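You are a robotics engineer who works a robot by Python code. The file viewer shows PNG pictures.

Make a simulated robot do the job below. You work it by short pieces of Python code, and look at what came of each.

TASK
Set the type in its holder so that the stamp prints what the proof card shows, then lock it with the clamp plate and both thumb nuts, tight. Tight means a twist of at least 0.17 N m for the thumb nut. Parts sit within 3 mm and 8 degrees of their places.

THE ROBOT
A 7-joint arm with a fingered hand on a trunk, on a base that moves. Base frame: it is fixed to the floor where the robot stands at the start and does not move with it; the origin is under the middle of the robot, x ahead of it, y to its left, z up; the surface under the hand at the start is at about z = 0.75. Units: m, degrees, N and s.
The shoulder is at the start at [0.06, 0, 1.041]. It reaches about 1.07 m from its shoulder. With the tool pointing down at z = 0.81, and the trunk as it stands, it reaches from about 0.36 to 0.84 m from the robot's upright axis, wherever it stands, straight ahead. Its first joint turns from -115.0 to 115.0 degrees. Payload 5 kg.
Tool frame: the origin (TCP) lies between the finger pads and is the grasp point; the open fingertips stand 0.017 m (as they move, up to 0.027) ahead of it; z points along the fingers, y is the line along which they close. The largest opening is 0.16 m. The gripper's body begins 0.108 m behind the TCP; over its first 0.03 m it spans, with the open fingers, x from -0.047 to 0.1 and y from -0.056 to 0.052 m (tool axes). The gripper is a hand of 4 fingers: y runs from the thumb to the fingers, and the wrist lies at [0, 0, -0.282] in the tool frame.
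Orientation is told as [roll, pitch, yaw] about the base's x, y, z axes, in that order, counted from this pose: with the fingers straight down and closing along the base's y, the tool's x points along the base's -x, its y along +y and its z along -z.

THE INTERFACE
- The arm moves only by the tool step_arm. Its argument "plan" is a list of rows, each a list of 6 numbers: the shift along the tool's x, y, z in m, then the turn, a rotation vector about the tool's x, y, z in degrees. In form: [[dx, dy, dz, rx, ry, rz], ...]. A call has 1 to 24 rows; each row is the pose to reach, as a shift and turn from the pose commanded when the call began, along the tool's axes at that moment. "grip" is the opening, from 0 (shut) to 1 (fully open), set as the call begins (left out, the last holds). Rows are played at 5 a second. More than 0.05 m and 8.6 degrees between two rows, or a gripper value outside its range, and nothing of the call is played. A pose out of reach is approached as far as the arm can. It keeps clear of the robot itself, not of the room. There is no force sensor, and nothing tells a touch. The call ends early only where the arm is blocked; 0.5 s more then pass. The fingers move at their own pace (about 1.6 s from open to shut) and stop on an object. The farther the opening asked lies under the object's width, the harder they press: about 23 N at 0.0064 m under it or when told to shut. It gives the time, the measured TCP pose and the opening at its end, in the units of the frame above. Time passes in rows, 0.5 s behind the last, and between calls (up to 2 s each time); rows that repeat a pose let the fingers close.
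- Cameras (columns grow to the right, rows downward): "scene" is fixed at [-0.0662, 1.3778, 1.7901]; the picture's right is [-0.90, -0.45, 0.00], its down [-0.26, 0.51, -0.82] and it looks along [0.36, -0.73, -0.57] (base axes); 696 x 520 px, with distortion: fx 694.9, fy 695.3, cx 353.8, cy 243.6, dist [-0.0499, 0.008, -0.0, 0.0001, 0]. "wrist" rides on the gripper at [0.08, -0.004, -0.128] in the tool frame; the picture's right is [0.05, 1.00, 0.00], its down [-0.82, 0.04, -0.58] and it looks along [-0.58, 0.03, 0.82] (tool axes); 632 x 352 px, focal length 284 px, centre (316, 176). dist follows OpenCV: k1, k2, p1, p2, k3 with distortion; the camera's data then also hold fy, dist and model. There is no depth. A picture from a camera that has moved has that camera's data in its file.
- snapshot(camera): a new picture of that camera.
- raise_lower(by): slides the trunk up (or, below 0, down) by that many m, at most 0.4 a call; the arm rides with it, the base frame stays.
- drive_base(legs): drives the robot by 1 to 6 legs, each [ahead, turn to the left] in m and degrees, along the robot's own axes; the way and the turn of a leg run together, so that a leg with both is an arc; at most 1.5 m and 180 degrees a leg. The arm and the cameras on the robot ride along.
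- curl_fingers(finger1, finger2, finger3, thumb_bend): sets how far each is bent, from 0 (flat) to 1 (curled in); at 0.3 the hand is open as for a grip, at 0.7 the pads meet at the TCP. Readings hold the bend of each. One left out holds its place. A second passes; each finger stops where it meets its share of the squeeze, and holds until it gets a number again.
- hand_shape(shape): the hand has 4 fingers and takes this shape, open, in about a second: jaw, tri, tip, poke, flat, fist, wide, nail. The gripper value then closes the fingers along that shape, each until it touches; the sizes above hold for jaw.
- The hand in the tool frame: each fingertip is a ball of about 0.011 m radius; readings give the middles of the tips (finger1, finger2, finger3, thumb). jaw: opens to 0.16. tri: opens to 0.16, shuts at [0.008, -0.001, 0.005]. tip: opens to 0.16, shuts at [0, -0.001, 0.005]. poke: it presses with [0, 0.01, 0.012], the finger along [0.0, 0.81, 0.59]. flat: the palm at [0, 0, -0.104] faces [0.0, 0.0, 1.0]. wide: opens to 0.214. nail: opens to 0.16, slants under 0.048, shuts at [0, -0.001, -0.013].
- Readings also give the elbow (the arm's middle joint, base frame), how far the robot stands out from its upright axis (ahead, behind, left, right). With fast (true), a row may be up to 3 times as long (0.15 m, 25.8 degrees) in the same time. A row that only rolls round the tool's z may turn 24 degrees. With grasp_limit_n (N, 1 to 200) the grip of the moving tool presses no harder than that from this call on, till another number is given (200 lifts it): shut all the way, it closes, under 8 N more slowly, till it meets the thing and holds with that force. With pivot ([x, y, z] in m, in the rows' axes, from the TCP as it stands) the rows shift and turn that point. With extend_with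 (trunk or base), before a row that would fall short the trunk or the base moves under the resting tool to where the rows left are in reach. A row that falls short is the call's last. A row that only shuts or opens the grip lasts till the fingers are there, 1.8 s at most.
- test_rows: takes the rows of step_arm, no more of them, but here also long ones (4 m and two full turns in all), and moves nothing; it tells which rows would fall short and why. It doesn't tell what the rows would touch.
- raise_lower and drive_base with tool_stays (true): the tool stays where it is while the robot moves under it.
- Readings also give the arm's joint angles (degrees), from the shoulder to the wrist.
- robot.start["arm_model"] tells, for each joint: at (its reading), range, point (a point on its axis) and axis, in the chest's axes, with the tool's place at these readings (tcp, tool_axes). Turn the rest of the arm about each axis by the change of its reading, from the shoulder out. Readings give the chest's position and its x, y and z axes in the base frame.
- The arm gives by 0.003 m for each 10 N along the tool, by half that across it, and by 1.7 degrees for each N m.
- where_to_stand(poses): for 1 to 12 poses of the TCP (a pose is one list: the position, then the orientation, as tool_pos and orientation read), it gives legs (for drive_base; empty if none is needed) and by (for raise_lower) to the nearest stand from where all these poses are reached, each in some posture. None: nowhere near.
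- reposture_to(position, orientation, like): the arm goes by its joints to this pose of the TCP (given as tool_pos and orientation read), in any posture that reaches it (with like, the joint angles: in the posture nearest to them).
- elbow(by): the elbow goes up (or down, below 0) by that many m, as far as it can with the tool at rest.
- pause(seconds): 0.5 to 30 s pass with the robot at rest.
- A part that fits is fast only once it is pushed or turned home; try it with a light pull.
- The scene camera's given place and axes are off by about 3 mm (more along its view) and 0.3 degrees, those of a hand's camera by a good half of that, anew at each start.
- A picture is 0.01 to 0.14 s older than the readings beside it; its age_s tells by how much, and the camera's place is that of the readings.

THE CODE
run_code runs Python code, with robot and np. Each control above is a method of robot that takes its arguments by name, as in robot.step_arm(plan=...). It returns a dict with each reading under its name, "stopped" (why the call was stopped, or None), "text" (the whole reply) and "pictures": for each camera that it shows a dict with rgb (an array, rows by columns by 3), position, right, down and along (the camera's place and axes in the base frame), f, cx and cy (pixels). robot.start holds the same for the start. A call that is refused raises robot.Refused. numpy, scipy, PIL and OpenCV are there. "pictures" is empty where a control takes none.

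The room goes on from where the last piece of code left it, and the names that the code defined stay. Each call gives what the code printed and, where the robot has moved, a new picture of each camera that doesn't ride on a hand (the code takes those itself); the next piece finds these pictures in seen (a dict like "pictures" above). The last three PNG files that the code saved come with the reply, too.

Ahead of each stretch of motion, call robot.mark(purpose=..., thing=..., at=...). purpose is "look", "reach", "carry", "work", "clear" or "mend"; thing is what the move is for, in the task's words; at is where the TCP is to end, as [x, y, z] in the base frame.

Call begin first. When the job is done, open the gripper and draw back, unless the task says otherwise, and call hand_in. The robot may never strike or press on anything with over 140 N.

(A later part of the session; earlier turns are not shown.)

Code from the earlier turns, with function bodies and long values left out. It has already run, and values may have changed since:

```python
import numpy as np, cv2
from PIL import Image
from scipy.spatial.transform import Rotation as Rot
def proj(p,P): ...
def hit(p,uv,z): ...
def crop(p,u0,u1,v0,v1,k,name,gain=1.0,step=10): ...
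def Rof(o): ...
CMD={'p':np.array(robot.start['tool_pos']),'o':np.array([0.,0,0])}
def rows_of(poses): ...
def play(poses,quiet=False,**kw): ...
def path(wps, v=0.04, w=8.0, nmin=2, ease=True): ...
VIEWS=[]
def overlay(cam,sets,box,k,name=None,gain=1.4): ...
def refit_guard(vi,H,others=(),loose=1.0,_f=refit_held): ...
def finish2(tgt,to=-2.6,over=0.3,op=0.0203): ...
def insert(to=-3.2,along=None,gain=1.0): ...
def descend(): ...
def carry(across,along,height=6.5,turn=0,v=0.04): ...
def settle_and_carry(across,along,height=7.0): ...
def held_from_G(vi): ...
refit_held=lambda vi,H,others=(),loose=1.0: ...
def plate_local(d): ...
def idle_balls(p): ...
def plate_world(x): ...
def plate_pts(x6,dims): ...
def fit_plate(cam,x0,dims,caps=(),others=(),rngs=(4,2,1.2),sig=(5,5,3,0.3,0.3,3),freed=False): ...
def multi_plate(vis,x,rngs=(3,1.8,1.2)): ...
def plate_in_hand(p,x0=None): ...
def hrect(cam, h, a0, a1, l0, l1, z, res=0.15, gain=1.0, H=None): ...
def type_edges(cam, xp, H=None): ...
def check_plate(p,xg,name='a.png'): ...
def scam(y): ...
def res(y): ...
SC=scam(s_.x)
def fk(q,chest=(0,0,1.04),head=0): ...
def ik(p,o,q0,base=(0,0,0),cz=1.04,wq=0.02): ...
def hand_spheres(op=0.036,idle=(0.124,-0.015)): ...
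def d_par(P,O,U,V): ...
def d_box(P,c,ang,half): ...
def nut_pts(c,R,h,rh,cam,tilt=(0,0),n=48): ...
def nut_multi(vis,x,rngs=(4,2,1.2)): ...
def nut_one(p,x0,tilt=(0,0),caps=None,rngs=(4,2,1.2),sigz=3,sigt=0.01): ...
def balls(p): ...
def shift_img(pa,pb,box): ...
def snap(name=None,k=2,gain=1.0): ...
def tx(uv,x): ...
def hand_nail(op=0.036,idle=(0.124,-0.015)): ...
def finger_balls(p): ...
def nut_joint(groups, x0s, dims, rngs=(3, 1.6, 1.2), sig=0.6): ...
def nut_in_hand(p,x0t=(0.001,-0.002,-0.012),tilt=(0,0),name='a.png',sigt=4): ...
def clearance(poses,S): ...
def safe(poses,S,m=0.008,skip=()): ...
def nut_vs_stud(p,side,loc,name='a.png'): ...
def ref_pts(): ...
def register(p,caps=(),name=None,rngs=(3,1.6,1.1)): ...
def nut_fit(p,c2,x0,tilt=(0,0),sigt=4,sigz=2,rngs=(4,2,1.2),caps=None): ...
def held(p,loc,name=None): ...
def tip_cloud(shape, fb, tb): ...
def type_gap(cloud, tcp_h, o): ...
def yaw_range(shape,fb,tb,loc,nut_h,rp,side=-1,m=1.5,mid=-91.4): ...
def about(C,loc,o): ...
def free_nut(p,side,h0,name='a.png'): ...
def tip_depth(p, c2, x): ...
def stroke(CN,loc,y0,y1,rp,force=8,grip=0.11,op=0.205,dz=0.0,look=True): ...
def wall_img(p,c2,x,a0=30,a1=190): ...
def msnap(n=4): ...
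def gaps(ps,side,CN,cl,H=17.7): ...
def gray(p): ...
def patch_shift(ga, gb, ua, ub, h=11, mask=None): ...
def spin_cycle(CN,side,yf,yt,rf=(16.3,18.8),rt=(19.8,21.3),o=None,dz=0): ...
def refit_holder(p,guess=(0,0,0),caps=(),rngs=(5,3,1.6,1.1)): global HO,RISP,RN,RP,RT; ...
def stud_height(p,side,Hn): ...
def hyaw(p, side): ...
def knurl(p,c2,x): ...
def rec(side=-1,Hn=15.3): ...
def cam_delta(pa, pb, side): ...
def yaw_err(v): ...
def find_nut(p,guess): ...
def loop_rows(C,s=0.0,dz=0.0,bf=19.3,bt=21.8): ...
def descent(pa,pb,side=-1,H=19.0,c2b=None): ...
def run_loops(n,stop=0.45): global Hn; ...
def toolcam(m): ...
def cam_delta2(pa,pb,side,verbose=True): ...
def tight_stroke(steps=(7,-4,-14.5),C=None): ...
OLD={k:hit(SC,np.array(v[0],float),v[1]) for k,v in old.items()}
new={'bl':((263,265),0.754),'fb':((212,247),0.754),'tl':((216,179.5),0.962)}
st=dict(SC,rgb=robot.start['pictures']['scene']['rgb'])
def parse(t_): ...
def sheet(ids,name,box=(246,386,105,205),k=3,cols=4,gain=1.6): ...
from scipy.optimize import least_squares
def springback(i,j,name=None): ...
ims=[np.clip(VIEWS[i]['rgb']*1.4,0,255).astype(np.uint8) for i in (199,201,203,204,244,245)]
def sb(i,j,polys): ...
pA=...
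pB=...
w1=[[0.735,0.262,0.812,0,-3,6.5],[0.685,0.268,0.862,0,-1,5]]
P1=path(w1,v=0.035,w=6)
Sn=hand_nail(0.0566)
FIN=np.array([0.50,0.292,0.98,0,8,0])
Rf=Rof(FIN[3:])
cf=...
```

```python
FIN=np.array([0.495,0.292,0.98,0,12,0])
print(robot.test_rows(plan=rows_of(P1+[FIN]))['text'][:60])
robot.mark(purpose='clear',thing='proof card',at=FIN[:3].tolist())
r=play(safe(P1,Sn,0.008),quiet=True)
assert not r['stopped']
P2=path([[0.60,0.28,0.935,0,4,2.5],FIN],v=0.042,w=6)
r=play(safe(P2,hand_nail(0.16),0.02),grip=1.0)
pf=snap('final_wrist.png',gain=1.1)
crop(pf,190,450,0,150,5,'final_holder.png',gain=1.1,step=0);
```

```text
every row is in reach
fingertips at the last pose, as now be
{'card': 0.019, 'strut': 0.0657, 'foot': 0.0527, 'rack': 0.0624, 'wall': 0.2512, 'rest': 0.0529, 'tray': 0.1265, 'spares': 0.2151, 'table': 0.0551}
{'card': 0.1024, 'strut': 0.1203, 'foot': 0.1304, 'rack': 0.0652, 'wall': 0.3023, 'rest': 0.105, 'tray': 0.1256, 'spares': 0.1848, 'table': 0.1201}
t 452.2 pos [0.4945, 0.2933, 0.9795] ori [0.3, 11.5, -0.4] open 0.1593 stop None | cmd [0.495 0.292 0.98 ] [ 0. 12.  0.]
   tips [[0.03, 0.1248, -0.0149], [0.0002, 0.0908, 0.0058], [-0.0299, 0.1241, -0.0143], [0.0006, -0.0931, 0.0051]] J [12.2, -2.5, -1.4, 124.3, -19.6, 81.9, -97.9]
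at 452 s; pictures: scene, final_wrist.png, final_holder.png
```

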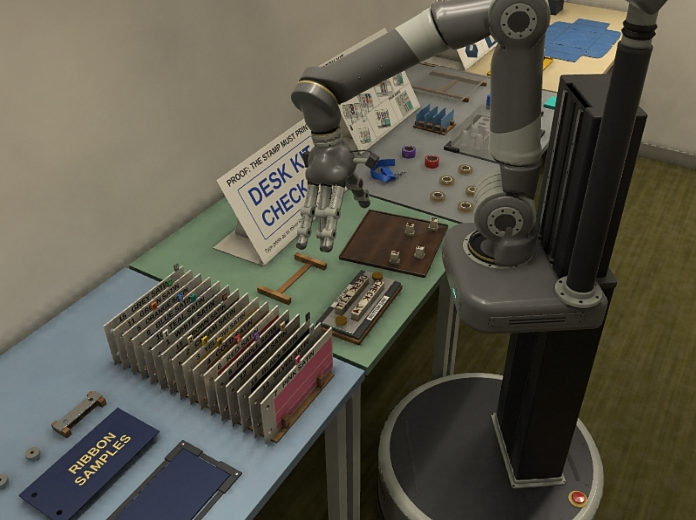

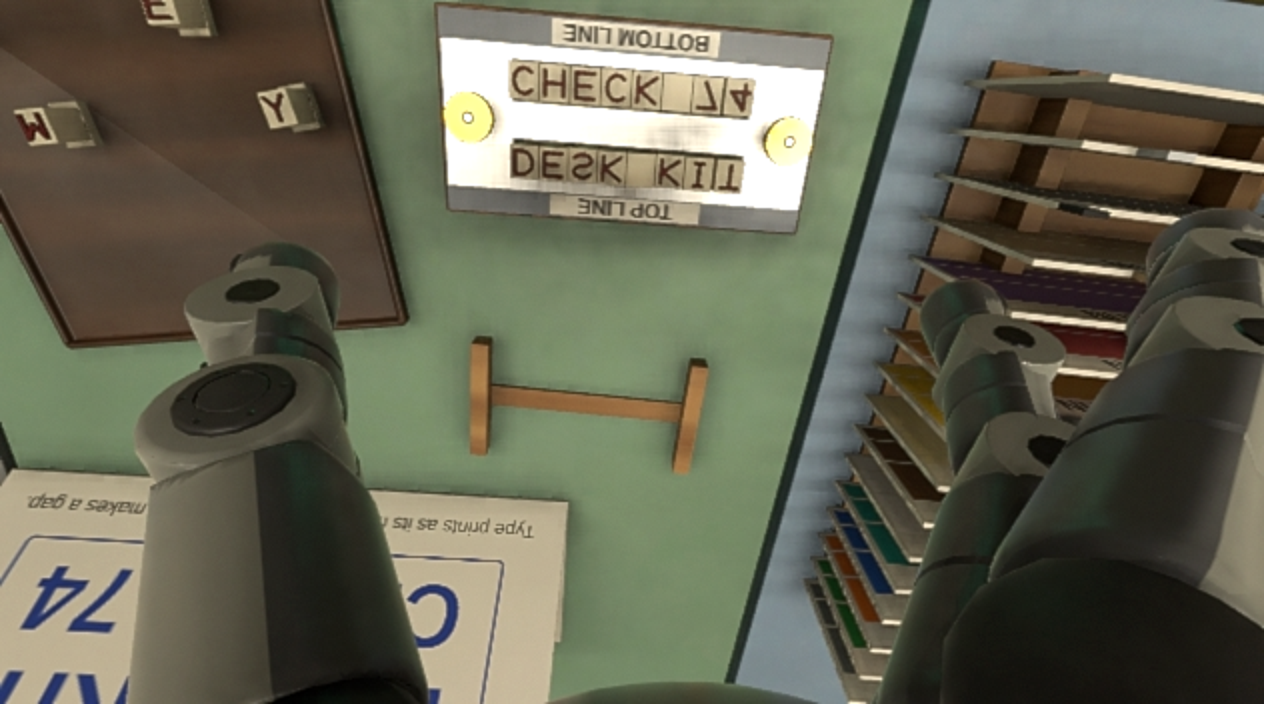

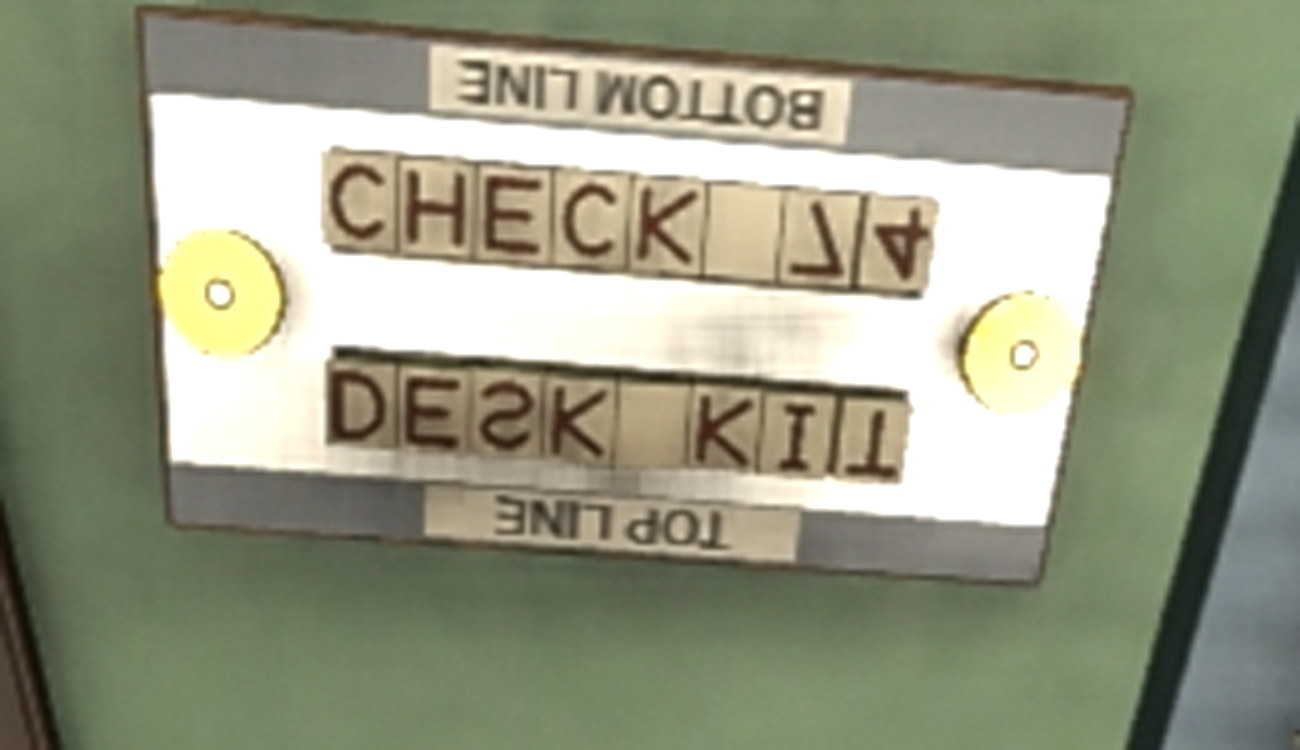

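```python
im=crop(pf,205,430,0,125,5,None,gain=1.0,step=0)
Image.fromarray(im[::-1]).save('print_view.png')
now=dict(SC,rgb=seen['scene']['rgb'])
a=overlay(st,[],(190,480,150,360),3,None,gain=1.2);b=overlay(now,[(np.array([v[0] for v in new.values()]),(0,255,0))],(190,480,150,360),3,None,gain=1.2)
Image.fromarray(np.hstack([a,b])).save('start_end.png')
a=crop(st,335,460,200,285,7,None,gain=1.4);b=crop(now,335,460,200,285,7,None,gain=1.4)
Image.fromarray(np.hstack([a,b])).save('tray_start_end.png')
print('card corner by wrist cam',hit(pf,np.array([284.0,251.0]),0.754).round(4),'start',OLD['bl'].round(4))
```

```text
card corner by wrist cam [0.736  0.2588 0.754 ] start [0.7411 0.2948 0.754 ]
at 452 s; pictures: print_view.png, start_end.png, tray_start_end.png
```

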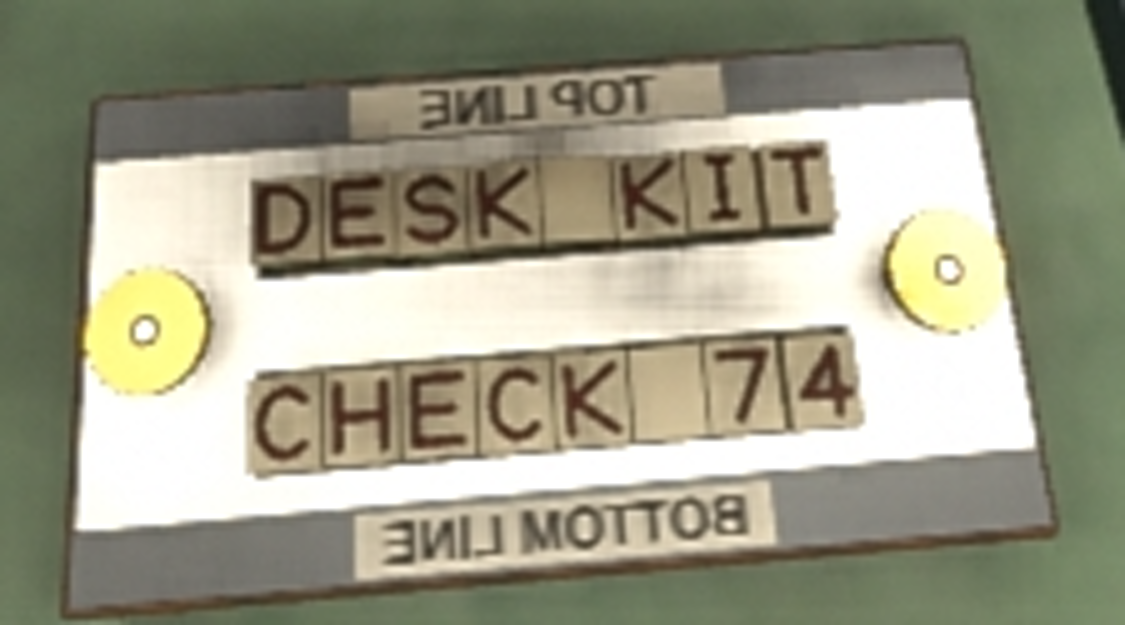

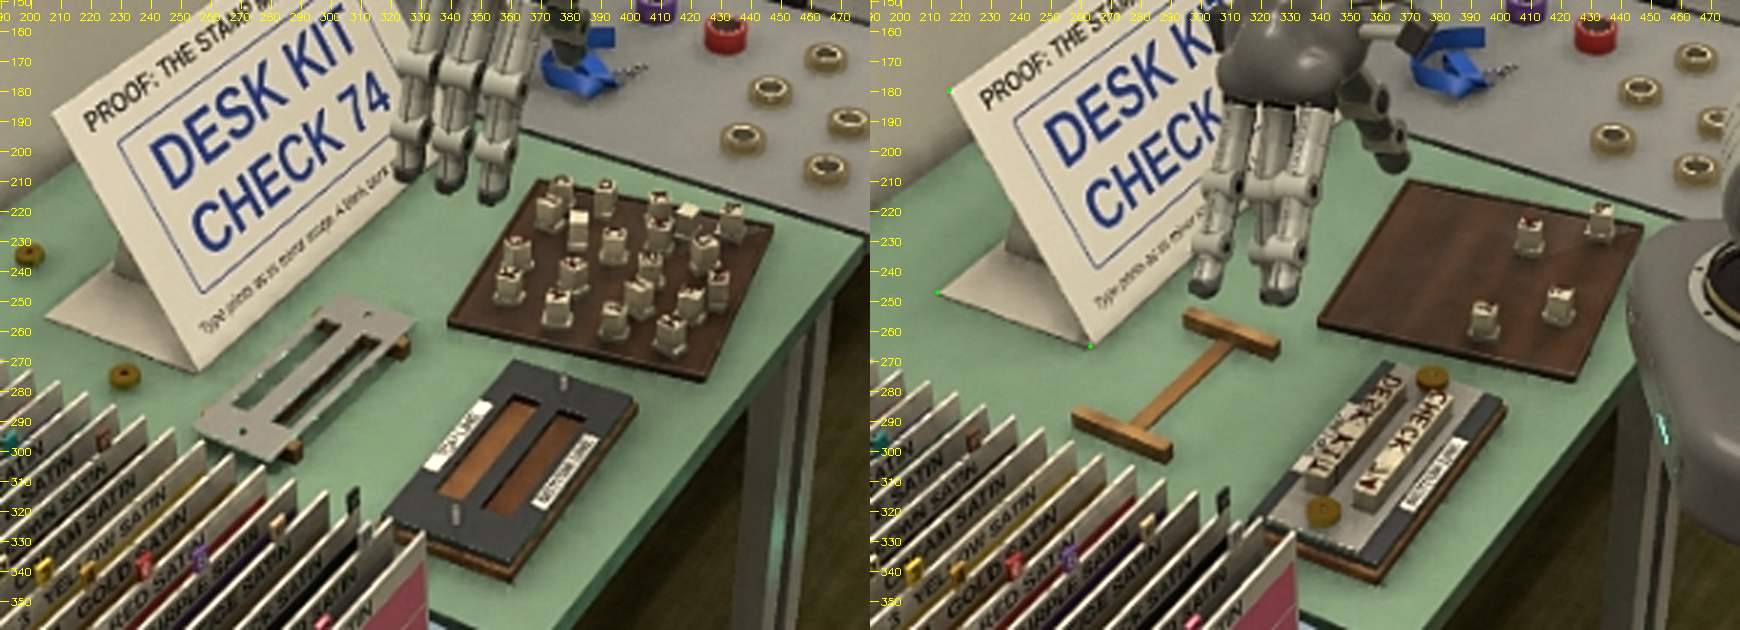

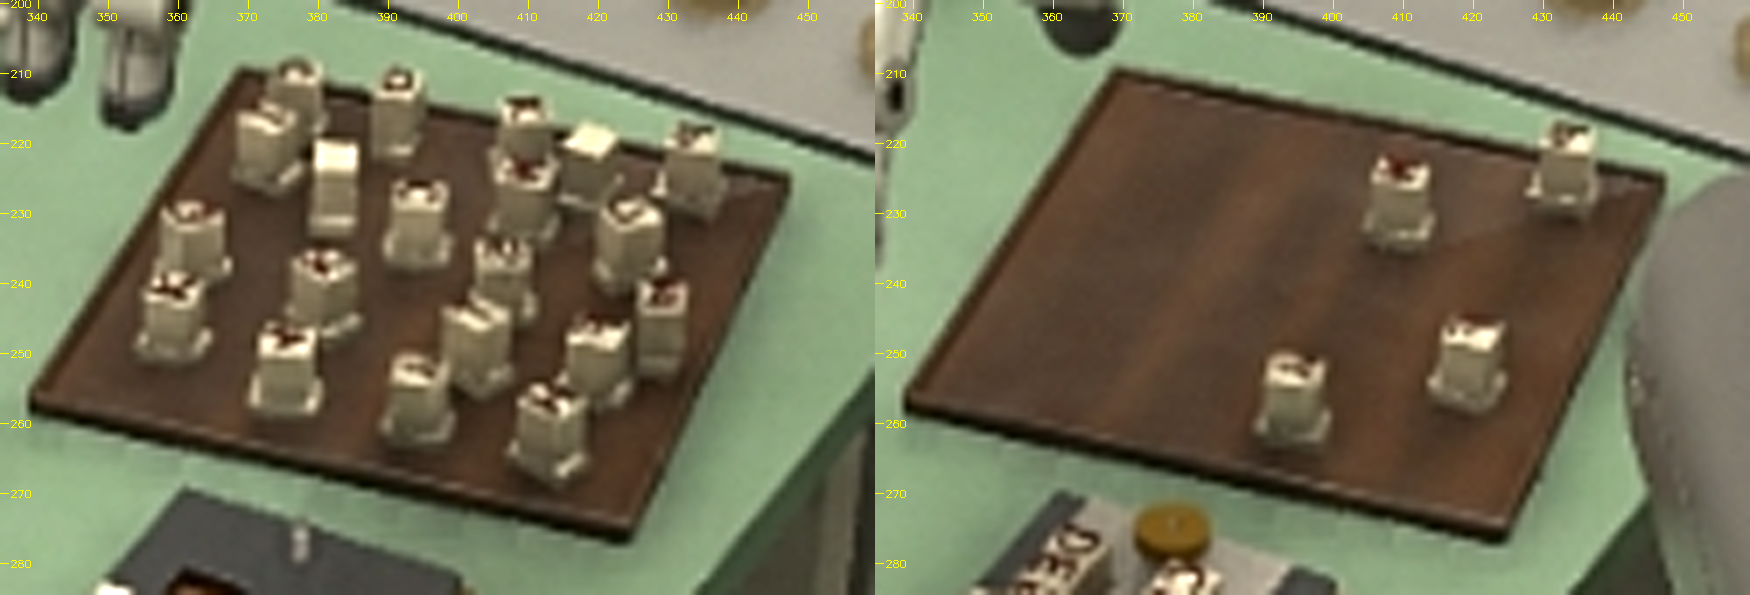

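Request:
hand_in()

```text
Handed in.
```

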